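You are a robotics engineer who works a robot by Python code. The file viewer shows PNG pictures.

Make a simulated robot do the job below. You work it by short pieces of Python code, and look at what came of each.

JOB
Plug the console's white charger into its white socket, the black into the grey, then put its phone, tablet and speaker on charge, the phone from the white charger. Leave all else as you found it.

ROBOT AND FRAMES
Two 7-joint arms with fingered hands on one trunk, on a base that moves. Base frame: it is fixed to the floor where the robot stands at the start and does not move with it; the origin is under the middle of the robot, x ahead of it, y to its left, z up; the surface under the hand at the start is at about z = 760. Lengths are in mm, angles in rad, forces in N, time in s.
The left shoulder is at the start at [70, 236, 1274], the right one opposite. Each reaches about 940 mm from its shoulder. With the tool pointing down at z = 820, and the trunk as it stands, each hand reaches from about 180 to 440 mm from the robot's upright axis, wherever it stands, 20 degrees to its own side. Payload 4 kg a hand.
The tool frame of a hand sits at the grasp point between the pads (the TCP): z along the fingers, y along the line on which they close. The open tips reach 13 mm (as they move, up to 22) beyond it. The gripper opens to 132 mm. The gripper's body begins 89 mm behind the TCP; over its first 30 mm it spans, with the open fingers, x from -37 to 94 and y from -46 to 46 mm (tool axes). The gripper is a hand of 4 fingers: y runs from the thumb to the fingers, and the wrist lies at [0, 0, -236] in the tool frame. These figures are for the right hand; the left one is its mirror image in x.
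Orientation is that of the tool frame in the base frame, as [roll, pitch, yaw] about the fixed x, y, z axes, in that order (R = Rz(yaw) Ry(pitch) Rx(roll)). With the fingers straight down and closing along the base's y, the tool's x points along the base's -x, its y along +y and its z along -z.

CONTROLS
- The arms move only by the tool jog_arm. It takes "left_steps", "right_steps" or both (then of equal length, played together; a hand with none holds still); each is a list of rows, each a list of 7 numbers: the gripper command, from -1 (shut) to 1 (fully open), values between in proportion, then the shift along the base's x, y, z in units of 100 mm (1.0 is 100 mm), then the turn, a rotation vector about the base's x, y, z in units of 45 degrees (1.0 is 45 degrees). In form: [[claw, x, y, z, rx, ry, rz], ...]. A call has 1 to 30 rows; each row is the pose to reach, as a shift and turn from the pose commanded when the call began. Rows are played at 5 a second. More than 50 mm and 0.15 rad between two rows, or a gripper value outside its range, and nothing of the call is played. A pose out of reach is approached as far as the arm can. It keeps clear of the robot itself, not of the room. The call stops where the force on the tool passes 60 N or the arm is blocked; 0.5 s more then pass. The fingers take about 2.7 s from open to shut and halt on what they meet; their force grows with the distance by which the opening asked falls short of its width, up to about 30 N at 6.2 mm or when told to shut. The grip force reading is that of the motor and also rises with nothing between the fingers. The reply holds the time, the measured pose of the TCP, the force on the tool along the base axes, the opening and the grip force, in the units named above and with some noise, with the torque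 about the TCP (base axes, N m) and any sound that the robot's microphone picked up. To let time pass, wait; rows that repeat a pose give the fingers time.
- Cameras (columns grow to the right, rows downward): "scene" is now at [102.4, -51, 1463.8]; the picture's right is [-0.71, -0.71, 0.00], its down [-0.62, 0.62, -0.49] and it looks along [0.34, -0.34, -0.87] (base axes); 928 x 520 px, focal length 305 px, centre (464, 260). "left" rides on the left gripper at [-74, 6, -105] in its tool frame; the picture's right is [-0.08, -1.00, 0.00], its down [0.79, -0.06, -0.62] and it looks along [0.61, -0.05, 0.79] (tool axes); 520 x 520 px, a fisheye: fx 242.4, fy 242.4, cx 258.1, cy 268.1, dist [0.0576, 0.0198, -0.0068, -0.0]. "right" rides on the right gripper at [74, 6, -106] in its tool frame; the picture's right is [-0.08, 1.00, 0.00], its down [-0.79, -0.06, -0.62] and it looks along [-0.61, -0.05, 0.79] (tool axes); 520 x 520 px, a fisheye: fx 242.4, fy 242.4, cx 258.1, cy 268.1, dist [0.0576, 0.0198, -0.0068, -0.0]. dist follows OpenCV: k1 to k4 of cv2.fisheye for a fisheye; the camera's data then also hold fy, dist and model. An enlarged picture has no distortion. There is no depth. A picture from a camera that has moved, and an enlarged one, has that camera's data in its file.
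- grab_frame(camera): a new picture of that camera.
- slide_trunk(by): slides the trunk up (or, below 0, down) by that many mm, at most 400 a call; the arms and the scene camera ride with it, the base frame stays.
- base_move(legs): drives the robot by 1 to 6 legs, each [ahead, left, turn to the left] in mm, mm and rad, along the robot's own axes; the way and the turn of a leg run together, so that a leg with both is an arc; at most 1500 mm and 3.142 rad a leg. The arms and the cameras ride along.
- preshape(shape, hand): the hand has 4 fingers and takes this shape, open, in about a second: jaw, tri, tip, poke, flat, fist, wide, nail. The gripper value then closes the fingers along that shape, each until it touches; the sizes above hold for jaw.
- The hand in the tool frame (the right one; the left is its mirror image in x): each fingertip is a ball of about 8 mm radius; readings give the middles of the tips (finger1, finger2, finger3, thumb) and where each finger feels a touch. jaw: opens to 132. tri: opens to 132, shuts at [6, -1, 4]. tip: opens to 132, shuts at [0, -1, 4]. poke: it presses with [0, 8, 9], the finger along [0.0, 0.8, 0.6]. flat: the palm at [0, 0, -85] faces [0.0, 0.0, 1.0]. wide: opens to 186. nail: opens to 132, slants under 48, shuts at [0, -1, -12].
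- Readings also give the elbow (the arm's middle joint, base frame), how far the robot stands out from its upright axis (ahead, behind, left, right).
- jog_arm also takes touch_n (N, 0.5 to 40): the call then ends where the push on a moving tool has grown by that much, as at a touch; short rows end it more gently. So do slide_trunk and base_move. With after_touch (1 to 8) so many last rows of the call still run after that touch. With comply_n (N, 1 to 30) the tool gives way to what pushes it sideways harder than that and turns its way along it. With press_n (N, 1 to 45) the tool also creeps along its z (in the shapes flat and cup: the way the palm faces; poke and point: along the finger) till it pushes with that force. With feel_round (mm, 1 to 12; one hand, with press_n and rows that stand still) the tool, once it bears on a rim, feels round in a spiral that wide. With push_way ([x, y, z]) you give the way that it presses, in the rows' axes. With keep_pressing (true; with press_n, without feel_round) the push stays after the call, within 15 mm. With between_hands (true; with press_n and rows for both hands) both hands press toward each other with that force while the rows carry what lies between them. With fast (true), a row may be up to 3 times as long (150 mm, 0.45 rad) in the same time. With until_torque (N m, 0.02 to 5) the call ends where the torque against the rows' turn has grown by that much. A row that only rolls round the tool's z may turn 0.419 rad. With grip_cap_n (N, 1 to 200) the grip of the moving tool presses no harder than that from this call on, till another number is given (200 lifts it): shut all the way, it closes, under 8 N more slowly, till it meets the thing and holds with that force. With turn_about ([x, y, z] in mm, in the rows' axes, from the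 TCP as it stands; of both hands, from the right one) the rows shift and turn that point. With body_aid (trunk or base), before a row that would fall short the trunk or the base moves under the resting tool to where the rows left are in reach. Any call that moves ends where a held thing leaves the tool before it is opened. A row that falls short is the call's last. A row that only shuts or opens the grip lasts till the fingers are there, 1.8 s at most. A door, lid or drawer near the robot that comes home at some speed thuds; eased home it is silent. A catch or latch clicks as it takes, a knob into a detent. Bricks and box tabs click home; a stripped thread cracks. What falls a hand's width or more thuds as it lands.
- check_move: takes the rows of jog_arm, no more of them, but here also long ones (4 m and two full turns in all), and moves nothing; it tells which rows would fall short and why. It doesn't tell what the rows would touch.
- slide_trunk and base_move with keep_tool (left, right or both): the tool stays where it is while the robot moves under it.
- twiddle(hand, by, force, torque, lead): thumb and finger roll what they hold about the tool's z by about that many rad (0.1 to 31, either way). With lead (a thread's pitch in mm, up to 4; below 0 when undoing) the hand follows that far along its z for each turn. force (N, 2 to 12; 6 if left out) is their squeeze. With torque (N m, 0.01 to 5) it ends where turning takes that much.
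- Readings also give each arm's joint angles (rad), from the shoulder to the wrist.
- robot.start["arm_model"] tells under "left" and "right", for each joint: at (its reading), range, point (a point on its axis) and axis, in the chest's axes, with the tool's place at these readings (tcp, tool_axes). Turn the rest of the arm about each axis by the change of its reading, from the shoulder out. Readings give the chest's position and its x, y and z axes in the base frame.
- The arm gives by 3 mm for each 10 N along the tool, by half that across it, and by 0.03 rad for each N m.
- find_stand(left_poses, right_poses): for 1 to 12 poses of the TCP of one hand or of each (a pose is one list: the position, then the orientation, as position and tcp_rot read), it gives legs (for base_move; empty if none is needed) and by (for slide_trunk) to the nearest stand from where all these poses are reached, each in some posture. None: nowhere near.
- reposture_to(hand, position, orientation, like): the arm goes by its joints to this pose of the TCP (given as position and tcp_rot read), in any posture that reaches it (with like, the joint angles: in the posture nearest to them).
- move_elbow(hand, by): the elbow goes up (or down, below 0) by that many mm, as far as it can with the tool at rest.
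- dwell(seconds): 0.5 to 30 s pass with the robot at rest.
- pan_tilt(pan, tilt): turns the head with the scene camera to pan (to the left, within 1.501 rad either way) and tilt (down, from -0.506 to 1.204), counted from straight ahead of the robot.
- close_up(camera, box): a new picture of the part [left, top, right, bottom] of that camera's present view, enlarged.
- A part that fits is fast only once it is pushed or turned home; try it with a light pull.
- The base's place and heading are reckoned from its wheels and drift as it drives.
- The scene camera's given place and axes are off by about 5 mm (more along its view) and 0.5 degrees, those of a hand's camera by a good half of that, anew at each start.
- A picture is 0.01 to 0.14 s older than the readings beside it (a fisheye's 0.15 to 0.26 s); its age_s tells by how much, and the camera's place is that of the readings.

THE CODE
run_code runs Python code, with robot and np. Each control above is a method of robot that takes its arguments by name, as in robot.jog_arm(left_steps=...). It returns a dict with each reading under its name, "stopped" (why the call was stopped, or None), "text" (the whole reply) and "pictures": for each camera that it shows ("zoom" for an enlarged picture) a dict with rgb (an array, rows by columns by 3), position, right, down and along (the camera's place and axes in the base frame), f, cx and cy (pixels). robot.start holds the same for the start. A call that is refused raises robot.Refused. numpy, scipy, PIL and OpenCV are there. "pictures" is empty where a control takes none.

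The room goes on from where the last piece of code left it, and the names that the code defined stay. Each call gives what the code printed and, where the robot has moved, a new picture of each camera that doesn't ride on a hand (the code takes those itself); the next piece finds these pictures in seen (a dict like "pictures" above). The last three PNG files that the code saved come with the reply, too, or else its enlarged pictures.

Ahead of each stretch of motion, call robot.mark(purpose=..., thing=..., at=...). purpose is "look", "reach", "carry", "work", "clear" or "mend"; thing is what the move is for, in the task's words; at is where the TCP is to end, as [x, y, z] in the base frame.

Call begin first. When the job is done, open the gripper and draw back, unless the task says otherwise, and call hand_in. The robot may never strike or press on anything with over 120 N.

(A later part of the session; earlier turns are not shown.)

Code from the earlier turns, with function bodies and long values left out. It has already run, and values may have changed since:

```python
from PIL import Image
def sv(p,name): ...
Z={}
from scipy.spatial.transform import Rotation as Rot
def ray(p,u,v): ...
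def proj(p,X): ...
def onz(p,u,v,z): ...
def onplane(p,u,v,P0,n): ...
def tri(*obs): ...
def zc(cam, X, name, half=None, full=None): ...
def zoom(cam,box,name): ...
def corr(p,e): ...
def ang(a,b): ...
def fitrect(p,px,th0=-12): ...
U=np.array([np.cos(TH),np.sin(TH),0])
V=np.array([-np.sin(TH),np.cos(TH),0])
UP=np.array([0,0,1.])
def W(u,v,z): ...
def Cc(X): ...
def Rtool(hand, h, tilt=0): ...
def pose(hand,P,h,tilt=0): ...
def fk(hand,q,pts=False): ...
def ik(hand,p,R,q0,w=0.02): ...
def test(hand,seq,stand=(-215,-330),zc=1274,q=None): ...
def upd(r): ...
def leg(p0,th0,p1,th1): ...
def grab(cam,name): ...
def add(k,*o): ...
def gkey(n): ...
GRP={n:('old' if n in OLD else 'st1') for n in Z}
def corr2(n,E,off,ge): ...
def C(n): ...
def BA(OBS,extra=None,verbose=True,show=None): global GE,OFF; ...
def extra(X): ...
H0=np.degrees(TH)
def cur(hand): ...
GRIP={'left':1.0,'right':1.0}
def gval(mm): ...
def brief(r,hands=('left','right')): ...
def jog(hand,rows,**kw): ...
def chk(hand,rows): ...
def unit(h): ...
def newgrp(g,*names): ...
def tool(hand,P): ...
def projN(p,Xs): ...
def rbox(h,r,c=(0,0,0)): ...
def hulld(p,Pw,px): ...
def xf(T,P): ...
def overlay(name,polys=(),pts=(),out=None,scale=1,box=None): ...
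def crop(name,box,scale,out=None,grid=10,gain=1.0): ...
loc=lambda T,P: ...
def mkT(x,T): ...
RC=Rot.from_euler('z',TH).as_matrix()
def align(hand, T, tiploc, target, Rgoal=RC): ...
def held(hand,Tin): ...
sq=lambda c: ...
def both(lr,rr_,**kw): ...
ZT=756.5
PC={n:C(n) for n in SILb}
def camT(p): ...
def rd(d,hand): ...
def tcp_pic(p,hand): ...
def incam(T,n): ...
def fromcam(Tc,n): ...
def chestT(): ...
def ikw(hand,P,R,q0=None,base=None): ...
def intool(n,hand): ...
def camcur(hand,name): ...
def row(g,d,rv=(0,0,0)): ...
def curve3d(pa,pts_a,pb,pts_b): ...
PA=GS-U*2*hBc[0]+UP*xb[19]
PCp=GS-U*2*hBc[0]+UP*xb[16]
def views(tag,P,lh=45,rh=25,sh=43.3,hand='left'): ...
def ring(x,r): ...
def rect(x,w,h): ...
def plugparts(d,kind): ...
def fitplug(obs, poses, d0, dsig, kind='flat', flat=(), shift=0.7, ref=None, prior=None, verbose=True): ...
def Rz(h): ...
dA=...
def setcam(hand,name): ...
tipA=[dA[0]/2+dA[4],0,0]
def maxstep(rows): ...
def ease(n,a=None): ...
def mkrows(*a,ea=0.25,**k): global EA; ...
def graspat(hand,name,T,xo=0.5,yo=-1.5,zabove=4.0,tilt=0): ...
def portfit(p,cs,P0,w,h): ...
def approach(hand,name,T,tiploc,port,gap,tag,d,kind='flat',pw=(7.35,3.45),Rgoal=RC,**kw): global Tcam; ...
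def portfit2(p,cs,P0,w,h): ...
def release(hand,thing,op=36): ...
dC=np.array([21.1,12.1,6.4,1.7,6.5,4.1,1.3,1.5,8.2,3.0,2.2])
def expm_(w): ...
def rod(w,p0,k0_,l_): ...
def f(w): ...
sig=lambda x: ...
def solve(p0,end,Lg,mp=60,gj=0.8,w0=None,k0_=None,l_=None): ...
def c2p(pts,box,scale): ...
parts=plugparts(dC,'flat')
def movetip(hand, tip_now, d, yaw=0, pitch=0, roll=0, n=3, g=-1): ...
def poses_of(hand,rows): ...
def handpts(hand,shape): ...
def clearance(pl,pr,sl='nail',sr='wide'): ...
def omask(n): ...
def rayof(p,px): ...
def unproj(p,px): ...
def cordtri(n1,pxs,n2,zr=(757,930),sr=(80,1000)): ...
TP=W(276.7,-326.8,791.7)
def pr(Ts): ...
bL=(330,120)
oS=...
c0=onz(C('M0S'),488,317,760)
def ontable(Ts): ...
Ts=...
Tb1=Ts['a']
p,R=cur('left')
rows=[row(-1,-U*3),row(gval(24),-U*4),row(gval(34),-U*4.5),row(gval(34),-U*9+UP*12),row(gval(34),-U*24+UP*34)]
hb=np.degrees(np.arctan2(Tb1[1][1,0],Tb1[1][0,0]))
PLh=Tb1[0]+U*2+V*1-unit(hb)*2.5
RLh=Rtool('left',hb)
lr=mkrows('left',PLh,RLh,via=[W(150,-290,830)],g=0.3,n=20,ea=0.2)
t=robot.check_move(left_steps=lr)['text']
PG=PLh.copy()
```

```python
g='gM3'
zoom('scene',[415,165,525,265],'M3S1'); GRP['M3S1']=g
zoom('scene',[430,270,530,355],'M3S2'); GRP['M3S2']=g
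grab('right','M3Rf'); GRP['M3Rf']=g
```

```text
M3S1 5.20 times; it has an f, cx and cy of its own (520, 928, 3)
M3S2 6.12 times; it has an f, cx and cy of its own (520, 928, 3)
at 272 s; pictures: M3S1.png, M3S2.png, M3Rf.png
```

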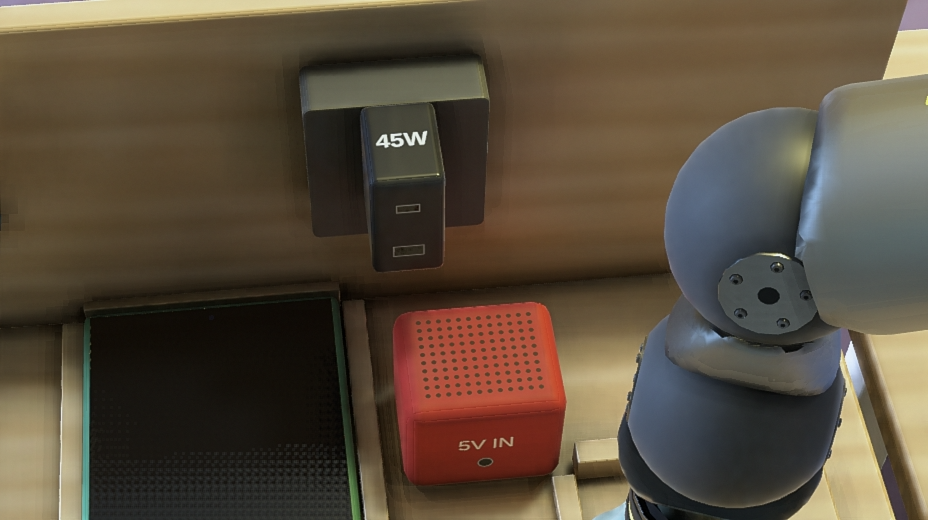

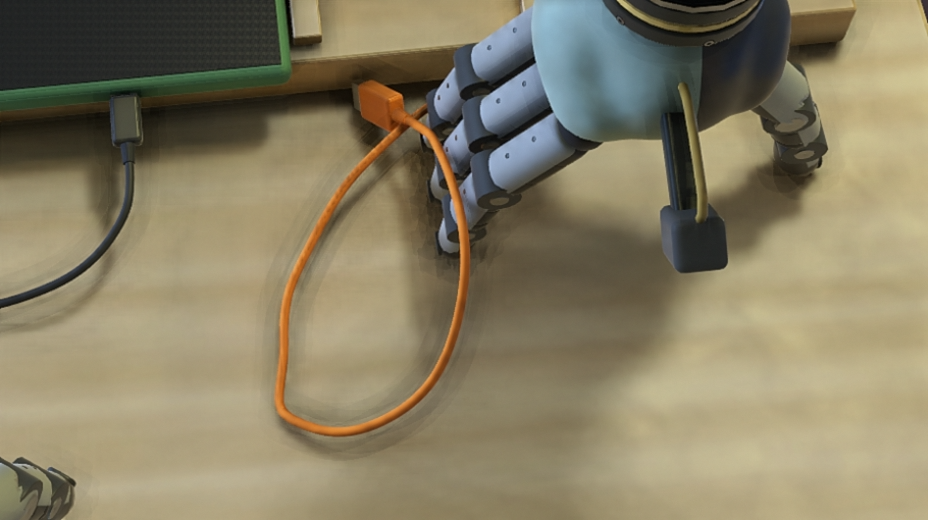

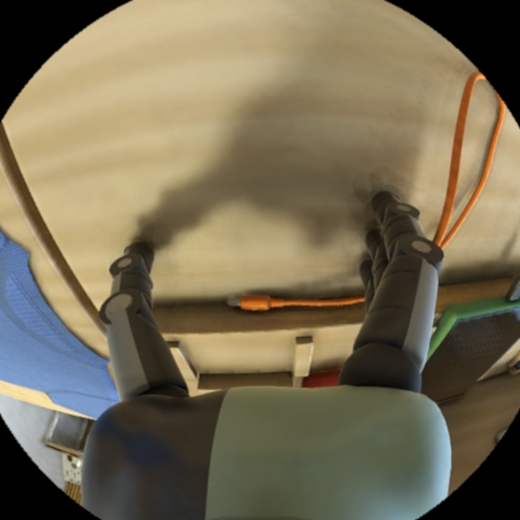

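```python
zoom('scene',[455,275,495,305],'M3S3'); GRP['M3S3']='gM3'
zoom('right',[215,265,335,345],'M3R1'); GRP['M3R1']='gM3'
print([k for k in Z.keys()])
PS=C('M3S2')
print('loop',[Cc(onz(PS,*q,758.5))[:2].round(0).tolist() for q in[(425,108),(395,132),(345,185),(300,260),(282,340),(280,405),(310,428),(360,430),(420,395),(455,330),(465,260),(455,190),(425,132)]])
print('A',Cc(onz(PS,380,103,766)),'barrel',[Cc(onz(C('M3Rf'),*q,762)).round(0).tolist() for q in[(228,302),(240,303),(270,302),(285,302),(360,299)]])
```

```text
M3S3 16.00 times; it has an f, cx and cy of its own (520, 928, 3)
M3R1 4.12 times; it has an f, cx and cy of its own (520, 520, 3)
['a1', 'a2', 'a3', 'b1', 'b2', 'b3', 'c1', 'c2', 'c3', 'd1', 'd2', 'd3', 'e1', 'e2', 'e3', 'e4', 'e5', 'e6', 'f1', 'f2', 'f3', 'g1', 'g2', 'g3', 'g4', 's1', 'h1', 'l1', 'r1', 'h2', 'h3', 'h4', 'i1', 'i2', 'i3', 'j1', 'j2', 'j3', 'h5', 'h6', 'h7', 'l2', 'k1', 'k2', 'k3', 'l3', 'm1', 'l4', 'm2', 'm3', 'm4', 'r4', 'm5', 'n1', 'n2', 'n3', 'n4', 'r5', 'l5', 'o1', 'o2', 'o3', 'o4', 'r6', 'p1', 'p2', 'p3', 'q1', 'q2', 'q3', 'q4', 'q5', 's2', 't1', 'l7', 't2', 'r7', 't3', 't4', 'l8', 'u1', 'r8', 'u2', 'u3', 'u4', 'u5', 'u6', 'u7', 'v1', 'v2', 'r9', 'l9', 'v3', 'v4', 'v5', 'v6', 'v7', 'r10', 'v8', 'w1Lf', 'w1L', 'w1Rf', 'w1R', 'w1Sf', 'w1S', 'w1b', 'w2Lf', 'w2L', 'w2Rf', 'w2R', 'w2Sf', 'w2S', 'w3Lf', 'w3L', 'w3Rf', 'w3R', 'w3Sf', 'w3S', 'w4Lf', 'w4L', 'w4Rf', 'w4R', 'x1', 'x2', 'l11', 'x3', 'x4', 'l12', 'x5', 'x6', 'l13', 'y1Lf', 'y1L', 'y1Rf', 'y1R', 'y1Sf', 'y1S', 'x7', 'y1b', 'y2Lf', 'y2L', 'y2Rf', 'y2R', 'y2Sf', 'y2S', 'y3Lf', 'y3L', 'y4Lf', 'y4L', 'y4Sf', 'y4S', 'x8', 'l14', 'x9', 'z1Lf', 'z1L', 'z1Rf', 'z1R', 'z2', 'z3', 'A1Lf', 'A1L', 'A1Rf', 'A1R', 'A1Sf', 'A1S', 'A2', 'A3', 'B1', 'B2', 'B3', 'l15', 'B4', 'r15', 'B5', 'B6',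 'B7', 'B7Lf', 'B7L', 'B7Rf', 'B7R', 'B7Sf', 'B7S', 'B8Lf', 'B8L', 'B8Rf', 'B8R', 'B9Lf', 'B9L', 'B9Rf', 'B9R', 'B10Lf', 'B10L', 'B10Sf', 'B10S', 'B11Lf', 'B11L', 'B11Sf', 'B11S', 'B11Lf2', 'B11S2', 'B12Lf', 'B12L', 'B12Sf', 'B12S', 'B12L2', 'B12S2', 'B13Lf', 'B13L', 'B13Sf', 'B13S', 'B14Lf', 'B14L', 'B15Lf', 'B15L', 'B16Lf', 'B16L', 'B17Lf', 'B17L', 'B17Sf', 'B17S', 'B17Lf2', 'K0Rf', 'K0S', 'K0R', 'K0R2', 'K1Rf', 'K1Lf', 'K1S', 'K1R', 'K1R2', 'K1R3', 'K2Rf', 'K2R', 'K3Rf', 'K3Lf', 'K3S', 'K3S2', 'K3R2', 'L1Lf', 'L1L', 'L1Sf', 'L1S', 'L2Lf', 'L2L', 'L3Lf', 'L3L', 'L4Lf', 'L4L', 'L4Sf', 'L4S', 'L5Lf', 'L5L', 'L6Lf', 'L6L', 'L6Rf', 'L6R', 'L6Sf', 'L6S', 'L7Lf', 'L7L', 'L7R2', 'L8Lf', 'L8L', 'L9Lf', 'L9L', 'L9Sf', 'L9S', 'L10Lf', 'L10L', 'L11Lf', 'L11L', 'L11S2', 'L12Lf', 'L12L', 'L13Lf', 'L13L', 'L14Lf', 'L14L', 'L15Lf', 'L15L', 'L16Lf', 'L16L', 'L17Lf', 'L17L', 'L17S', 'L17R', 'L18Lf', 'L18L', 'L18Sf', 'L18S', 'L19Lf', 'L19L', 'L19Sf', 'L19S', 'L20Lf', 'L20L', 'L21Lf', 'L21L', 'L22Lf', 'L22L', 'L23Lf', 'L23L', 'M0S', 'M1Lf', 'M1L', 'M2Lf', 'M2L', 'M2S', 'M3S1', 'M3S2', 'M3Rf', 'M3S3', 'M3R1']
loop [[275.0, -450.0], [265.0, -436.0], [243.0, -412.0], [211.0, -390.0], [178.0, -380.0], [152.0, -377.0], [142.0, -388.0], [139.0, -407.0], [150.0, -432.0], [175.0, -449.0], [204.0, -457.0], [236.0, -457.0], [264.0, -448.0]]
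A [ 275.5 -430.4  766. ] barrel [[282.0, -552.0, 762.0], [284.0, -544.0, 762.0], [285.0, -522.0, 762.0], [286.0, -511.0, 762.0], [289.0, -454.0, 762.0]]
at 272 s; pictures: M3S3.png, M3R1.png
```

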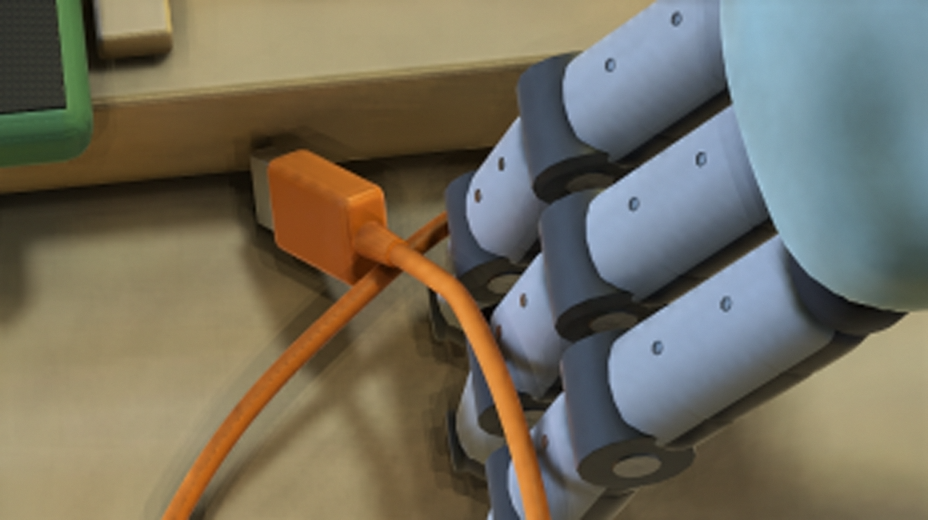

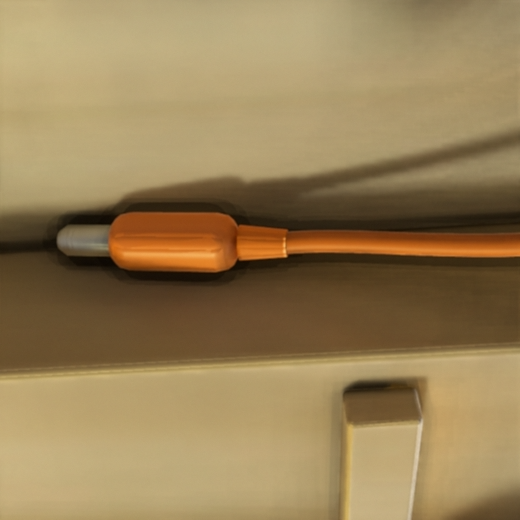

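```python
P1=W(254,-605,797)
robot.mark(purpose='mend',thing="orange cable",at=list(map(float,P1)))
rows=mkrows('right',P1,Rtool('right',H0),via=[W(234,-570,778)],n=10)
t=robot.check_move(right_steps=rows)['text']; print(t)
if t.startswith('every'):
    r=jog('right',rows)
    g='gM4'
    zoom('scene',[430,262,570,360],'M4S'); GRP['M4S']=g
    grab('right','M4Rf'); GRP['M4Rf']=g
```

```text
every row is in reach
right fingertips at the last pose, as now bent (base frame): [[454.0, -669.0, 791.0], [477.0, -673.0, 791.0], [499.0, -678.0, 791.0], [447.0, -816.0, 792.0]]
t 274.9 stopped: None
right pos [ 461.3 -745.7  795.8] uvz [ 254.2 -604.4  795.8] rot [3.14, 0.001, 2.937] F(uvz) [ 0.4  0.3 -0.5] T [0.01, -0.01, 0.01] open 128.7 gf 0.1 
  q [1.548, 0.59, -2.08, 1.733, -1.054, -0.103, 1.019] tips [[22.4, 72.4, 5.6], [0.9, 71.5, 4.5], [-23.0, 71.9, 5.3], [0.1, -74.2, 4.0]]
  base [51.1, -415.1, -0.31] chest [53.9, -415.0, 1275.0]
   right joints allow a turn about the tool's z of : [2.094, -4.189]
M4S 5.31 times; it has an f, cx and cy of its own (520, 928, 3)
at 275 s; pictures: scene, M4S.png, M4Rf.png
```

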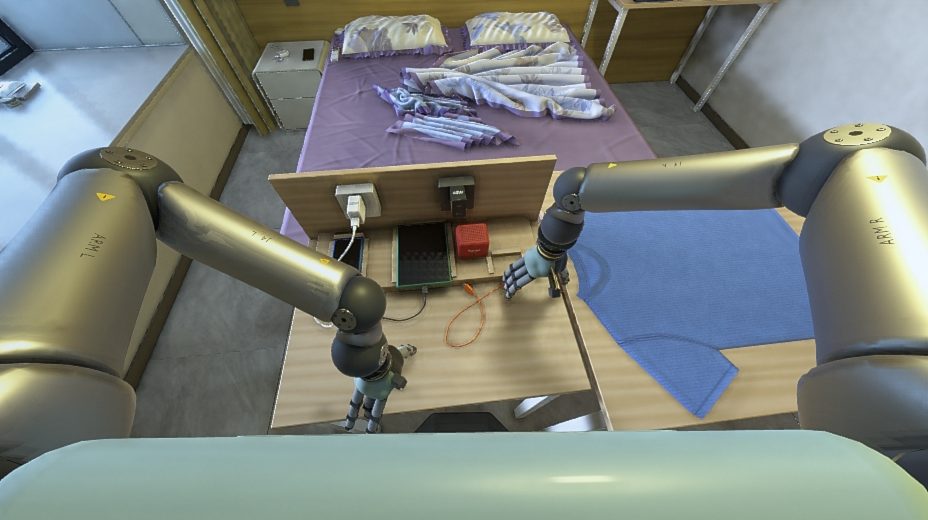

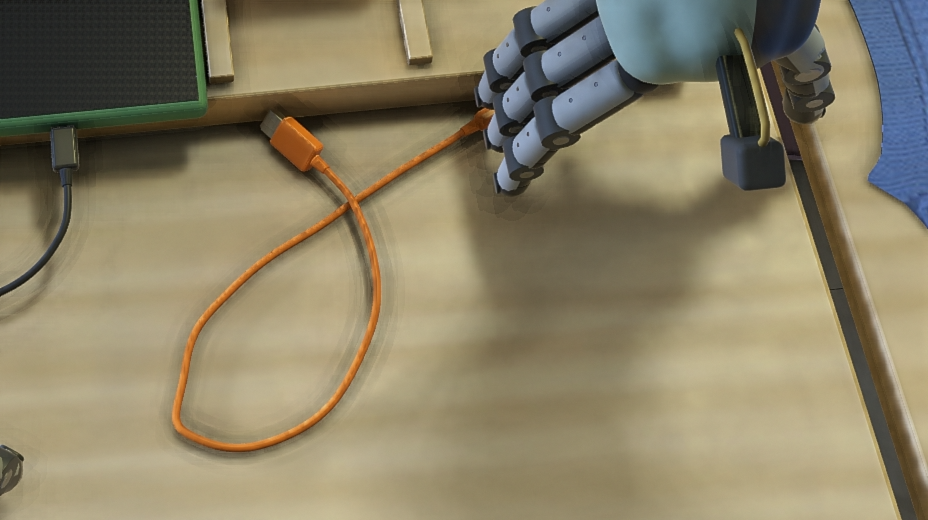

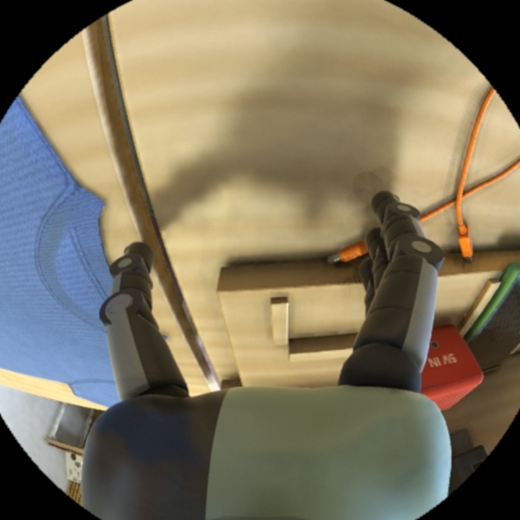

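```python
PS=C('M4S')
lp=[Cc(onz(PS,*q,759))[:2].round(0).tolist() for q in[(470,129),(410,165),(352,203),(300,237),(245,275),(197,328),(181,385),(177,425),(210,444),(255,446),(310,424),(355,370),(376,300),(370,245),(352,198),(322,168)]]
print(lp); print('A',Cc(onz(PS,297,143,762)),Cc(onz(PS,268,120,762)))
pts=[W(u,-432,765) for u in(163,186,209)]
overlay('M4S',pts=pts,out='o1.png')
rows=mkrows('right',W(186,-504,770.3),Rtool('right',H0),via=[W(192,-512,792)],n=9)
chk('right',rows+[row(GRIP['right'],W(80,-512,770.3)-cur('right')[0])])
```

```text
[[272.0, -523.0], [255.0, -490.0], [238.0, -459.0], [223.0, -432.0], [207.0, -404.0], [184.0, -379.0], [157.0, -370.0], [139.0, -367.0], [129.0, -381.0], [126.0, -400.0], [133.0, -426.0], [156.0, -449.0], [188.0, -463.0], [216.0, -464.0], [241.0, -459.0], [258.0, -447.0]]
A [ 271.8 -436.2  762. ] [ 286.1 -423.4  762. ]
every row is in reach
right fingertips at the last pose, as now bent (base frame): [[303.0, -542.0, 765.0], [325.0, -547.0, 765.0], [348.0, -552.0, 765.0], [295.0, -690.0, 766.0]]
at 275 s; pictures: scene, o1.png
```

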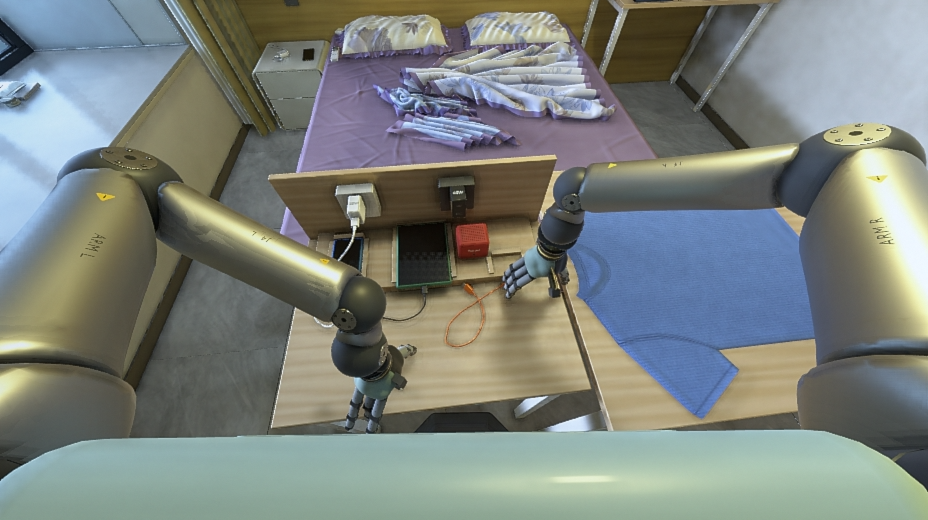

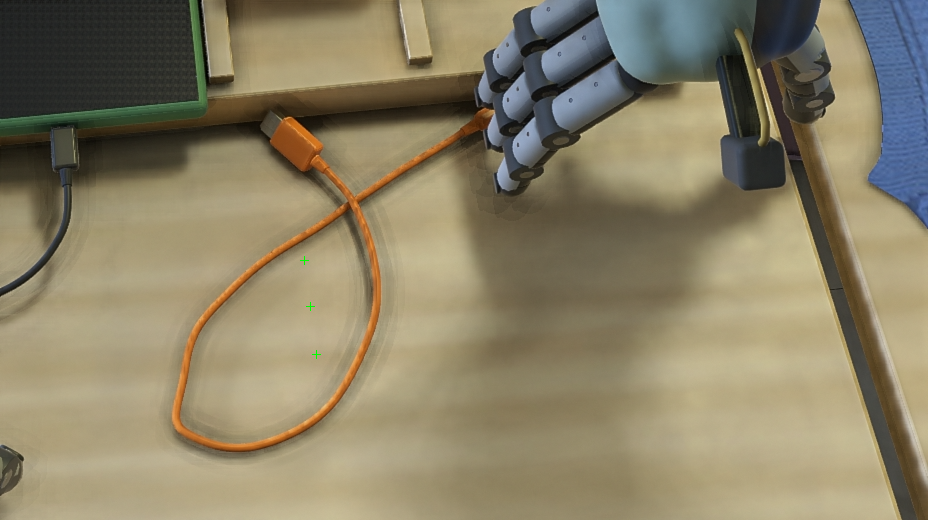

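```python
Rr=Rtool('right',H0,-3)
loc=np.array([-23,71.9,5.3])
P1=W(272,-492,ZT+8+2.5)-Rr@loc; print(Cc(P1))
robot.mark(purpose='mend',thing="orange cable's barrel end",at=list(map(float,P1-U*110-V*15)))
p,_=cur('right')
r=jog('right',mkrows('right',P1,Rr,via=[P1*0.85+p*0.15+UP*12],n=6))
g=GRIP['right']
r=jog('right',[row(g,-UP*1.0)]*3,press_n=1.5)
grab('right','M5Rf'); zoom('scene',[455,262,555,332],'M5S')
```

```text
[ 249.3 -563.9  773.5]
t 276.4 stopped: None
right pos [ 465.2 -703.7  774.1] uvz [ 249.3 -562.5  774.1] rot [-3.138, -0.054, 2.936] F(uvz) [0.7 0.1 1.3] T [0.03, -0.03, -0.02] open 128.7 gf 0.0 
  q [1.484, 0.464, -2.056, 1.641, -1.079, -0.072, 1.066] tips [[22.4, 72.4, 5.6], [0.9, 71.5, 4.5], [-23.0, 71.9, 5.3], [0.1, -74.2, 4.0]]
  base [51.1, -415.1, -0.31] chest [54.2, -414.7, 1275.0]
   right_touch : [None, None, [-22.4, 73.1, 12.5], None]
   right joints allow a turn about the tool's z of : [2.094, -4.189]
t 277.3 stopped: None
right pos [ 464.6 -700.9  772.8] uvz [ 248.2 -559.9  772.8] rot [3.142, -0.05, 2.935] F(uvz) [-0.3  0.8  3.4] T [0.14, -0.07, 0.0] open 128.7 gf 0.0 
  q [1.48, 0.466, -2.056, 1.639, -1.075, -0.073, 1.063] tips [[22.4, 72.4, 5.6], [-0.3, 73.2, 5.4], [-22.9, 73.2, 4.6], [0.1, -74.2, 4.0]]
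  base [51.1, -415.1, -0.31] chest [53.8, -414.7, 1275.1]
   left_mean force : [0.16, -0.06, -0.12]
   right_mean force : [-0.04, -0.07, 2.59]
   right_touch : [None, None, [-22.6, 72.5, 11.8], [0.3, -74.1, 13.2]]
   right joints allow a turn about the tool's z of : [2.094, -4.189]
M5S 7.43 times; it has an f, cx and cy of its own (520, 928, 3)
at 277 s; pictures: scene, M5Rf.png, M5S.png
```

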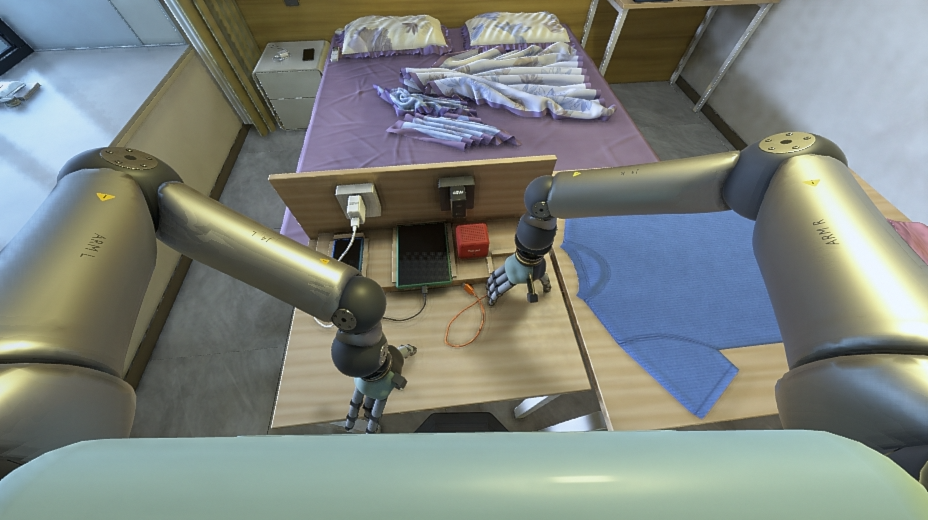

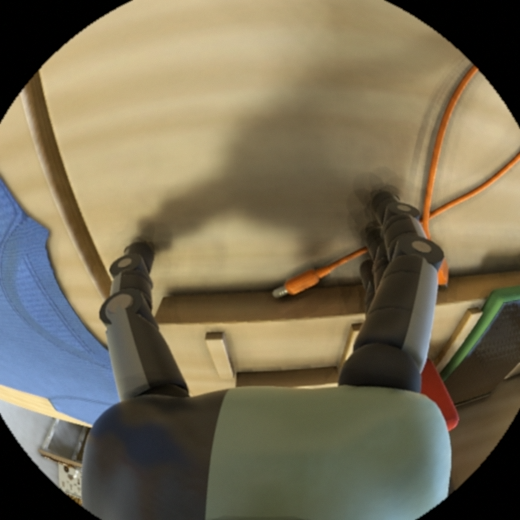

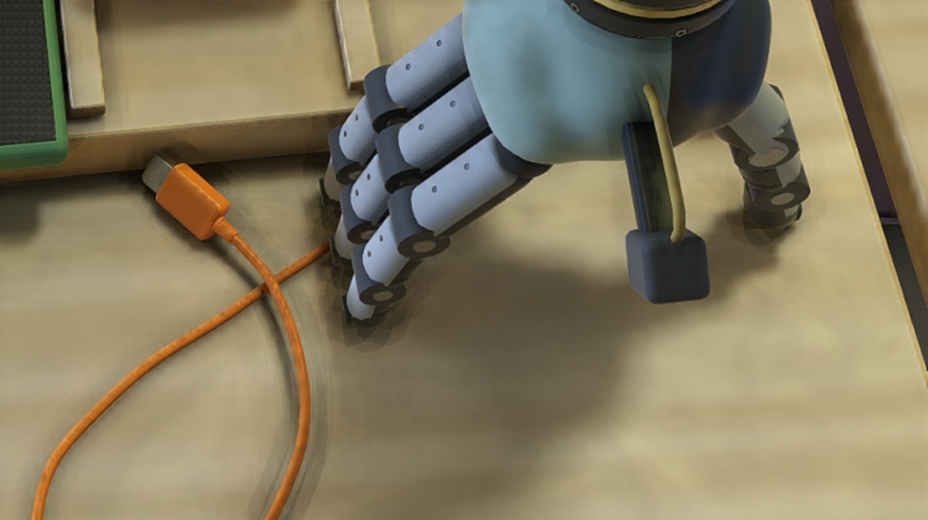

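```python
g=GRIP['right']
D=-U*112-V*10
ss=ease(10)
rows=[row(g,D*s+UP*0.3) for s in ss]+[row(g,D+UP*8),row(g,D+UP*24+V*6)]
r=jog('right',rows)
g='gM6'
zoom('scene',[430,262,570,360],'M6S'); GRP['M6S']=g
grab('right','M6Rf'); GRP['M6Rf']=g
```

```text
t 280.2 stopped: None
right pos [ 355.2 -683.2  795.9] uvz [ 137.5 -565.1  795.9] rot [-3.139, -0.052, 2.937] F(uvz) [-0.4 -0.8  0.3] T [0.02, 0.02, 0.0] open 129.1 gf 0.2 
  q [1.489, 0.618, -2.061, 2.063, -1.133, -0.258, 1.295] tips [[22.4, 72.4, 5.6], [-0.3, 73.2, 5.4], [-22.9, 73.2, 4.6], [0.1, -74.2, 4.0]]
  base [51.1, -415.1, -0.31] chest [54.6, -415.8, 1274.9]
   right joints allow a turn about the tool's z of : [1.745, -4.363]
M6S 5.31 times; it has an f, cx and cy of its own (520, 928, 3)
at 280 s; pictures: scene, M6S.png, M6Rf.png
```

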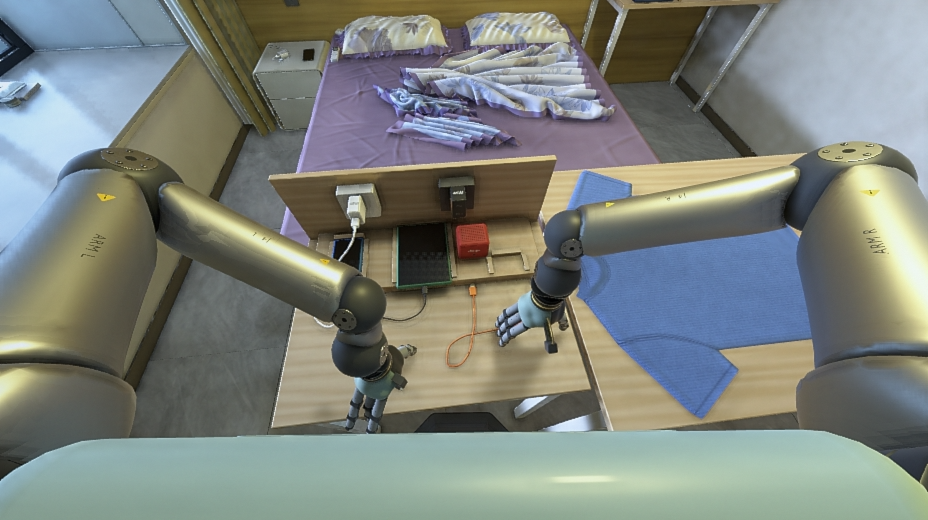

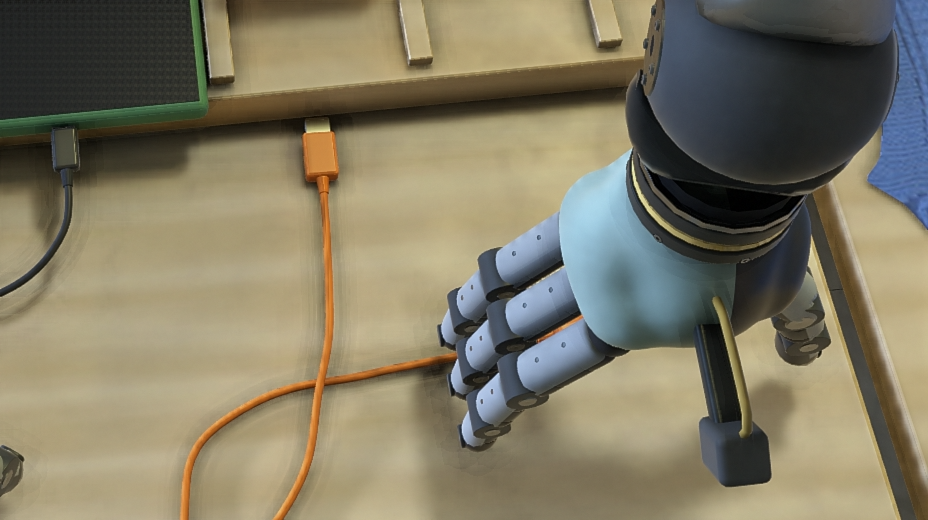

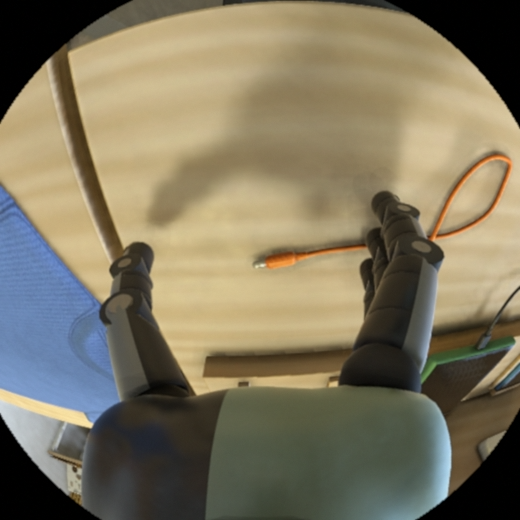

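```python
PS=C('M6S'); cA=onz(PS,321,154,764.5); print(Cc(cA),Cc(onz(PS,317,118,763)),Cc(onz(PS,324,195,761)))
Rr=Rtool('right',H0,-3)
P1=cA+U*1.5+UP*(8+2.5+3)-Rr@loc; print(Cc(P1))
robot.mark(purpose='mend',thing="orange cable's USB plug",at=list(map(float,P1-U*55)))
p,_=cur('right')
r=jog('right',mkrows('right',P1,Rr,via=[P1*0.85+p*0.15+UP*12],n=8))
g=GRIP['right']
r=jog('right',[row(g,-UP*1.0)]*4,press_n=2.5)
zoom('scene',[450,268,520,318],'M7S')
```

```text
[ 263.8 -446.8  764.5] [ 284.5 -447.5  763. ] [ 243.5 -445.8  761. ]
[ 242.6 -518.7  784.5]
t 282.0 stopped: None
right pos [ 466.2 -657.6  783.8] uvz [ 240.8 -517.2  783.8] rot [-3.138, -0.054, 2.935] F(uvz) [0.1 0.5 0. ] T [-0.01, 0.02, 0.0] open 129.1 gf 0.0 
  q [1.482, 0.384, -2.011, 1.66, -1.129, -0.079, 1.166] tips [[22.4, 72.4, 5.6], [-0.3, 73.2, 5.4], [-22.9, 73.2, 4.6], [0.1, -74.2, 4.0]]
  base [51.1, -415.1, -0.31] chest [54.5, -416.3, 1272.9]
   right joints allow a turn about the tool's z of : [1.92, -4.363]
t 283.2 stopped: None
right pos [ 466.6 -657.4  781.6] uvz [ 241.2 -516.9  781.6] rot [3.137, -0.051, 2.931] F(uvz) [ 0.3 -0.3  2.5] T [0.1, -0.07, -0.01] open 128.8 gf 0.1 
  q [1.471, 0.387, -2.011, 1.658, -1.119, -0.084, 1.164] tips [[22.4, 72.4, 5.6], [-0.3, 73.2, 5.4], [-22.9, 73.2, 4.6], [0.1, -74.2, 4.0]]
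  base [51.1, -415.1, -0.31] chest [54.2, -416.3, 1272.9]
   left_mean force : [0.1, 0.27, 0.08]
   right_mean force : [-0.22, 0.12, 0.8]
   right_touch : [None, None, [-22.7, 73.1, 11.7], None]
   right joints allow a turn about the tool's z of : [1.92, -4.363]
M7S 10.40 times; it has an f, cx and cy of its own (520, 928, 3)
at 283 s; pictures: scene, M7S.png
```

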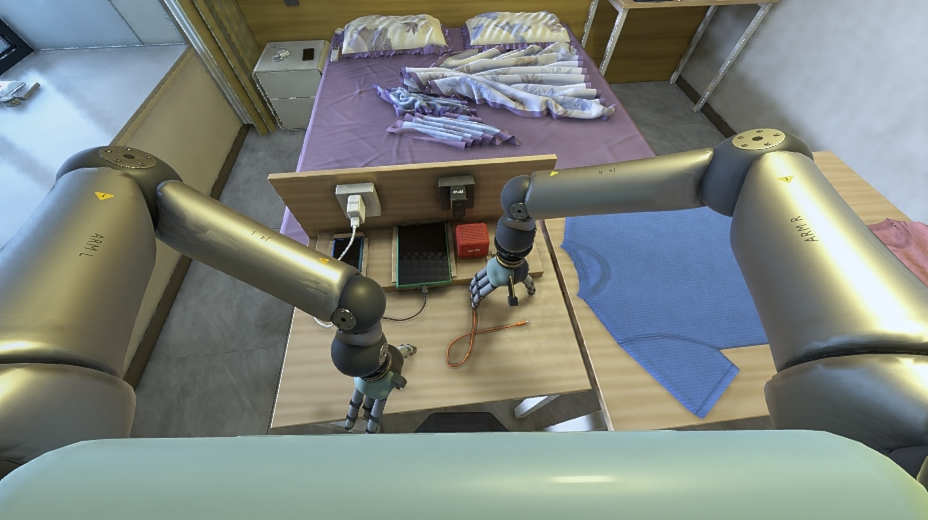

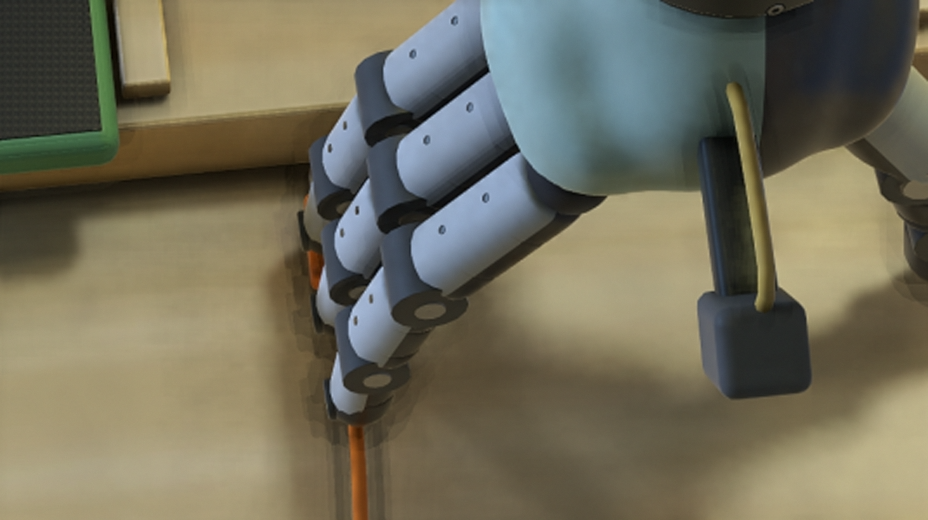

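```python
g=GRIP['right']
r=jog('right',[row(g,-U*52*s) for s in ease(7)],press_n=2.5)
zoom('scene',[440,275,530,385],'M8S'); GRP['M8S']='gM8'
```

```text
t 285.1 stopped: None
right pos [ 414.8 -647.2  781.3] uvz [ 188.4 -517.6  781.3] rot [3.136, -0.049, 2.928] F(uvz) [ 1.4 -0.   2.1] T [0.14, -0.05, -0.07] open 128.9 gf 0.1 
  q [1.45, 0.449, -2.009, 1.843, -1.133, -0.185, 1.272] tips [[22.4, 72.4, 5.6], [-0.3, 73.2, 5.4], [-22.9, 73.2, 4.6], [0.1, -74.2, 4.0]]
  base [51.1, -415.1, -0.31] chest [54.1, -416.3, 1272.9]
   right_touch : [None, None, [-23.3, 72.3, 12.3], None]
   right joints allow a turn about the tool's z of : [1.745, -4.363]
M8S 4.73 times; it has an f, cx and cy of its own (520, 928, 3)
at 285 s; pictures: scene, M8S.png
```

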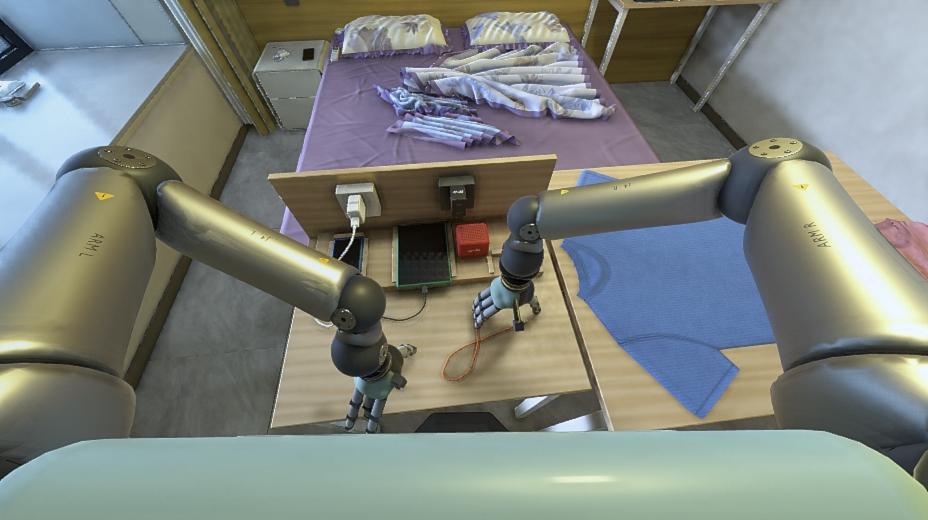

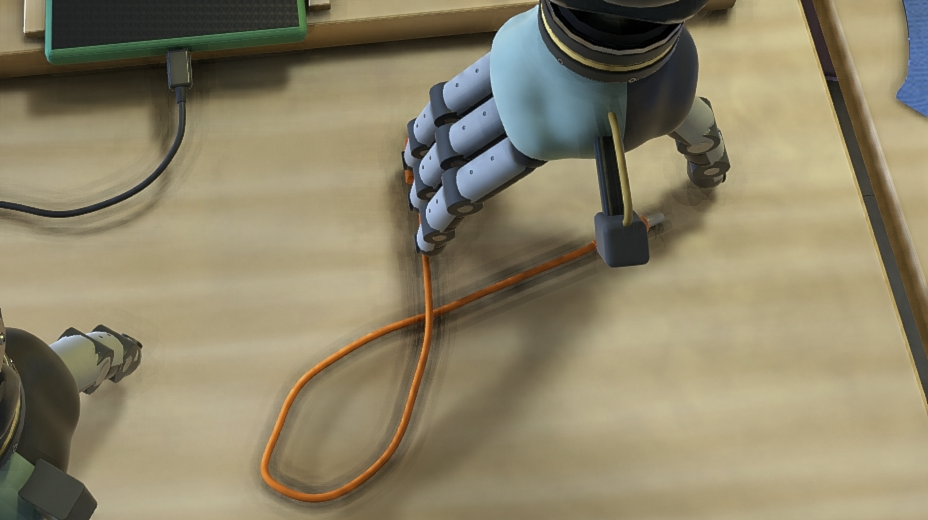

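```python
p,_=cur('right'); Ph=W(208,-447,797)
robot.mark(purpose='reach',thing="orange cable's USB plug",at=list(map(float,W(208,-447,ZT))))
r=jog('right',mkrows('right',Ph,Rtool('right',H0),via=[p+UP*12+V*2],n=7))
r=upd(robot.preshape(shape='nail',hand='right')); GRIP['right']=1.0
views('N1',W(211,-447,761),lh=0,rh=42,sh=43.3)
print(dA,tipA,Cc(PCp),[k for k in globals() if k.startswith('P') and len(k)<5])
```

```text
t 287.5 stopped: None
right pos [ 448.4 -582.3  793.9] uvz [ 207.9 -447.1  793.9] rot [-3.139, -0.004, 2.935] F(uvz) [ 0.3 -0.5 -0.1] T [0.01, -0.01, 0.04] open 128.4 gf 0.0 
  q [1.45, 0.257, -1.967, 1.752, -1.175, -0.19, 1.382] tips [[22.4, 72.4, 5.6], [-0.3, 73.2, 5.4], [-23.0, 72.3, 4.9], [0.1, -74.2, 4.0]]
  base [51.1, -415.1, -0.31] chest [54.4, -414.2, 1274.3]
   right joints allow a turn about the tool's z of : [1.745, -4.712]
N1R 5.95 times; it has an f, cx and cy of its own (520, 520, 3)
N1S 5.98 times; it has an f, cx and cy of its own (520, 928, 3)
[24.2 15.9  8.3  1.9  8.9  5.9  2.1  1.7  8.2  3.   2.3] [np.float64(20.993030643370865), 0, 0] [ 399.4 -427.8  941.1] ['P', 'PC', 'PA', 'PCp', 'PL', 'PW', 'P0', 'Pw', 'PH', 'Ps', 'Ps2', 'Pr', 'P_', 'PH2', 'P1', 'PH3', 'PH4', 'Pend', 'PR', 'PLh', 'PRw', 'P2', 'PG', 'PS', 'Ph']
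at 288 s; pictures: scene, N1R.png, N1S.png
```

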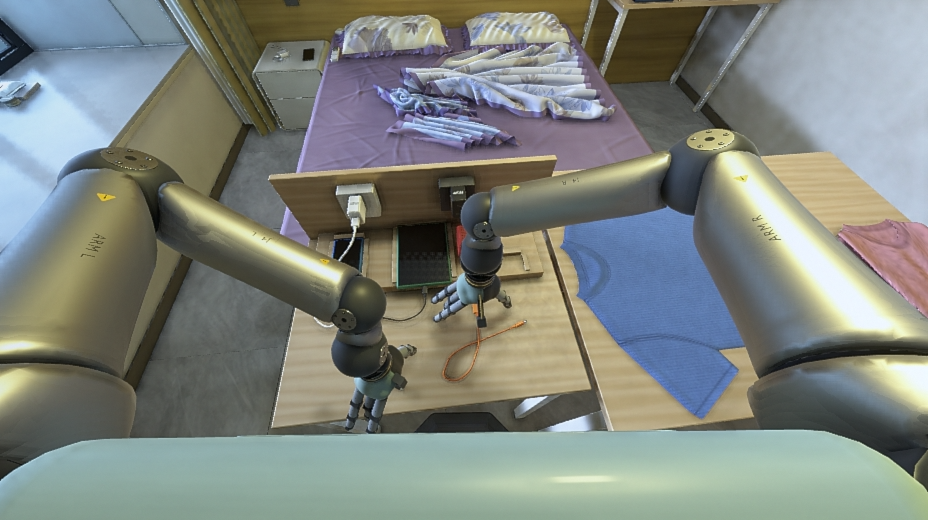

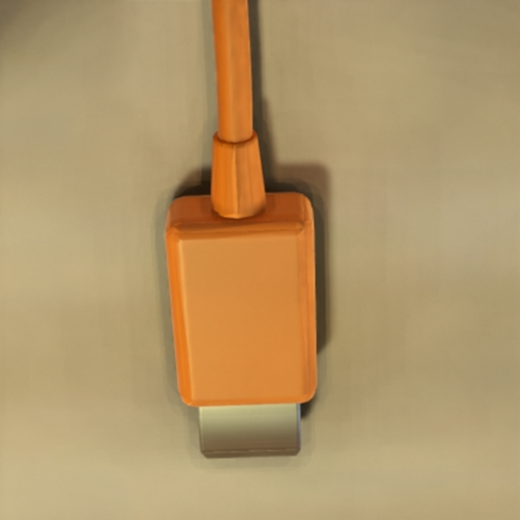

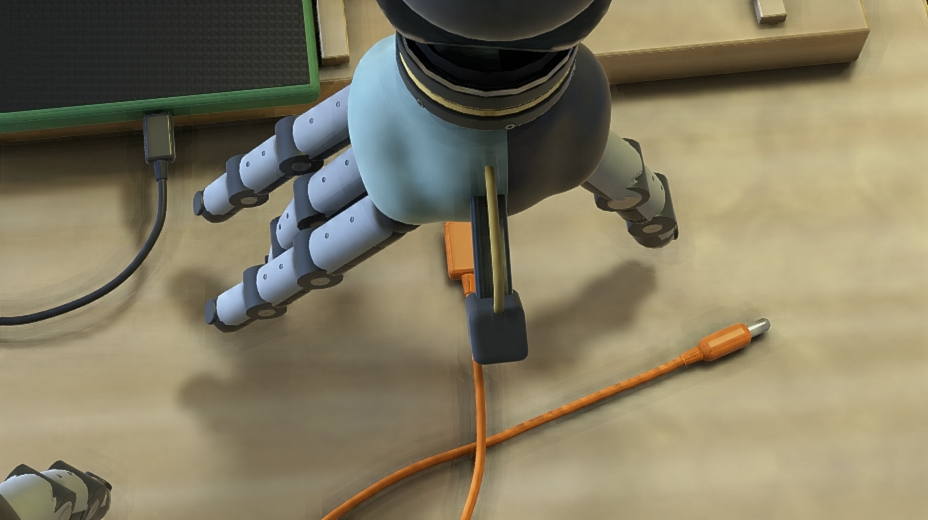

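```python
crop('N1R',(150,110,340,470),3,out='c1.png',grid=10)
ims=[Image.fromarray(np.asarray(Z[n]['rgb']).astype('uint8')).resize((400,400)) for n in('y1R','y2R','z1R','w3R')]
m=Image.new('RGB',(800,800)); [m.paste(i,((k%2)*400,(k//2)*400)) for k,i in enumerate(ims)]; m.save('c2.png')
print(Cc(PA),Cc(PC))
```

```text
Traceback (most recent call last):
  File "code182", line 4, in <module>
    print(Cc(PA),Cc(PC))
                 ~~^^^^
  File "code12", line 4, in Cc
    def Cc(X): d=np.array(X)-O; return np.array([d@U,d@V,X[2]])
                 ~~~~~~~~~~~^~
TypeError: unsupported operand type(s) for -: 'dict' and 'float'
at 288 s; pictures: c1.png, c2.png
```

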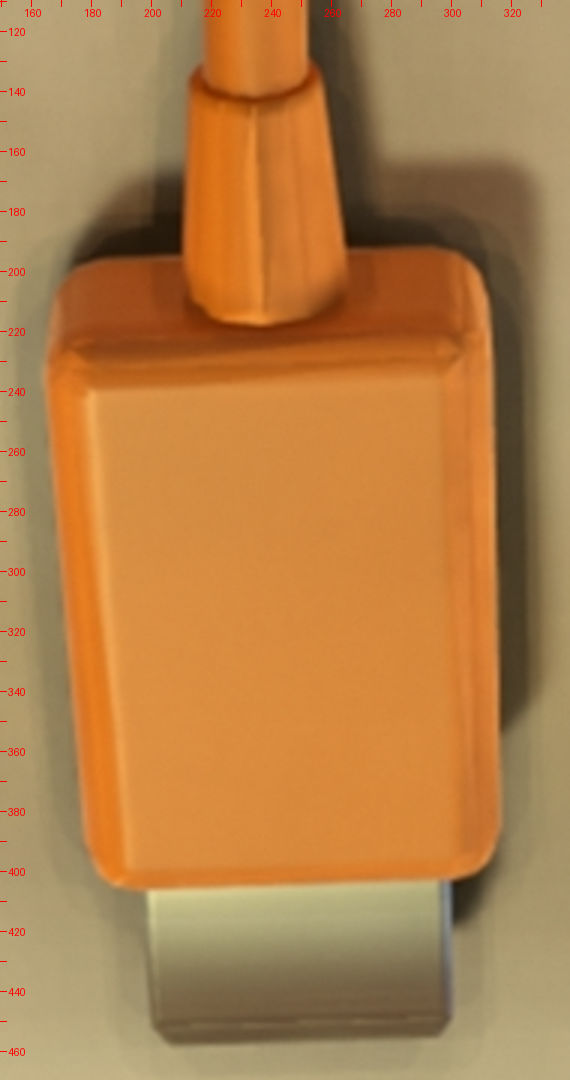

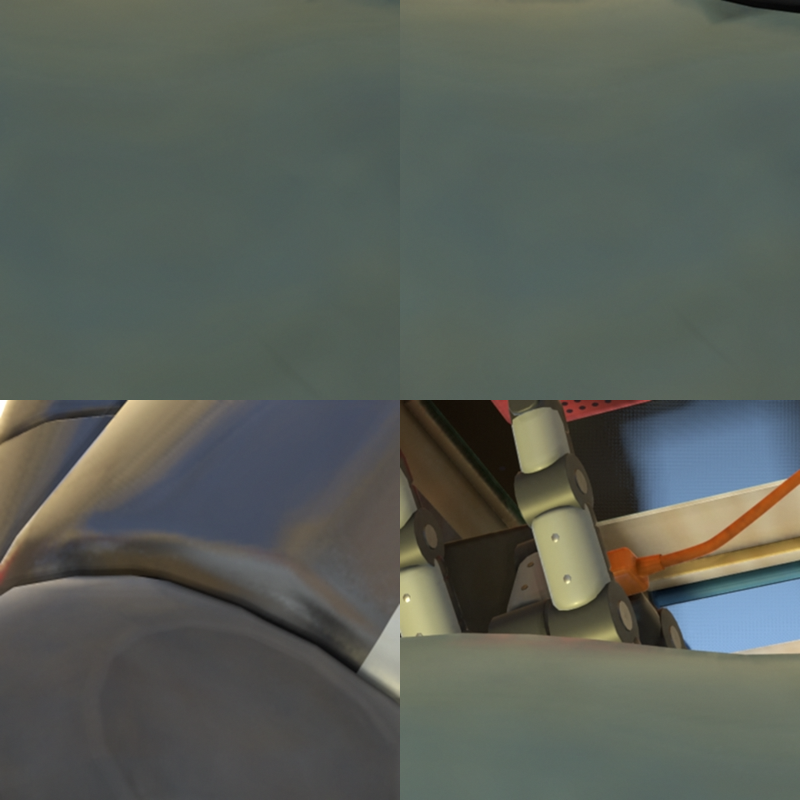

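```python
ims=[Image.fromarray(np.asarray(Z[n]['rgb']).astype('uint8')).resize((400,400)) for n in('v3','v5','w1L','w2L')]
m=Image.new('RGB',(800,800)); [m.paste(i,((k%2)*400,(k//2)*400)) for k,i in enumerate(ims)]; m.save('c2.png')
bL=(150,110)
oR={'B':c2p([(175,257),(95,260),(62,280),(46,360),(65,600),(86,840),(100,875),(130,890),(290,885),(450,879),(485,868),(501,825),(497,560),(491,320),(478,268),(440,246),(355,249)],bL,3),
    'M':c2p([(147,900),(152,1025),(172,1045),(300,1042),(435,1038),(454,1015),(452,890)],bL,3),
    'S':c2p([(190,85),(186,170),(182,250),(323,80),(335,170),(346,250)],bL,3)}
T0=(W(211,-447,760.7),RC.copy())
Ts,d_=fitplug({'N1R':('a',oR)},{'a':T0},dA,[.05]*11,flat=('a',),ref='N1R')
TA=Ts['a']; partsA=plugparts(dA,'flat')
overlay('N1R',[xf(TA,partsA[k]) for k in partsA],scale=2,out='o1.png')
```

```text
dims [24.2 15.9  8.3  1.9  8.9  6.   2.1  1.6  8.2  3.   2.3]
shifts {('right', 'gN1'): [-0.0, -0.0, 0.0]}
{'N1RB': [-0.6, -0.0, 0.5, 0.4, 0.4, 0.5, 0.1, -0.2, -0.6, -0.7, 0.5, 0.1, 0.4, 0.5, 0.3, 0.0, -0.4], 'N1RM': [-0.8, 0.9, 1.1, -0.6, 0.8, 0.1, 0.5], 'N1RS': [-0.4, 0.1, 0.6, 0.1, 0.0, 0.0]}
a [ 214.6 -449.2  762.8] rpy [-0.2 -0.5 -1.9] tip [ 235.6 -449.9  763. ] sd [0.3 0.1 0.6] [0.7 0.6 0.1]
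at 288 s; pictures: c2.png, o1.png
```

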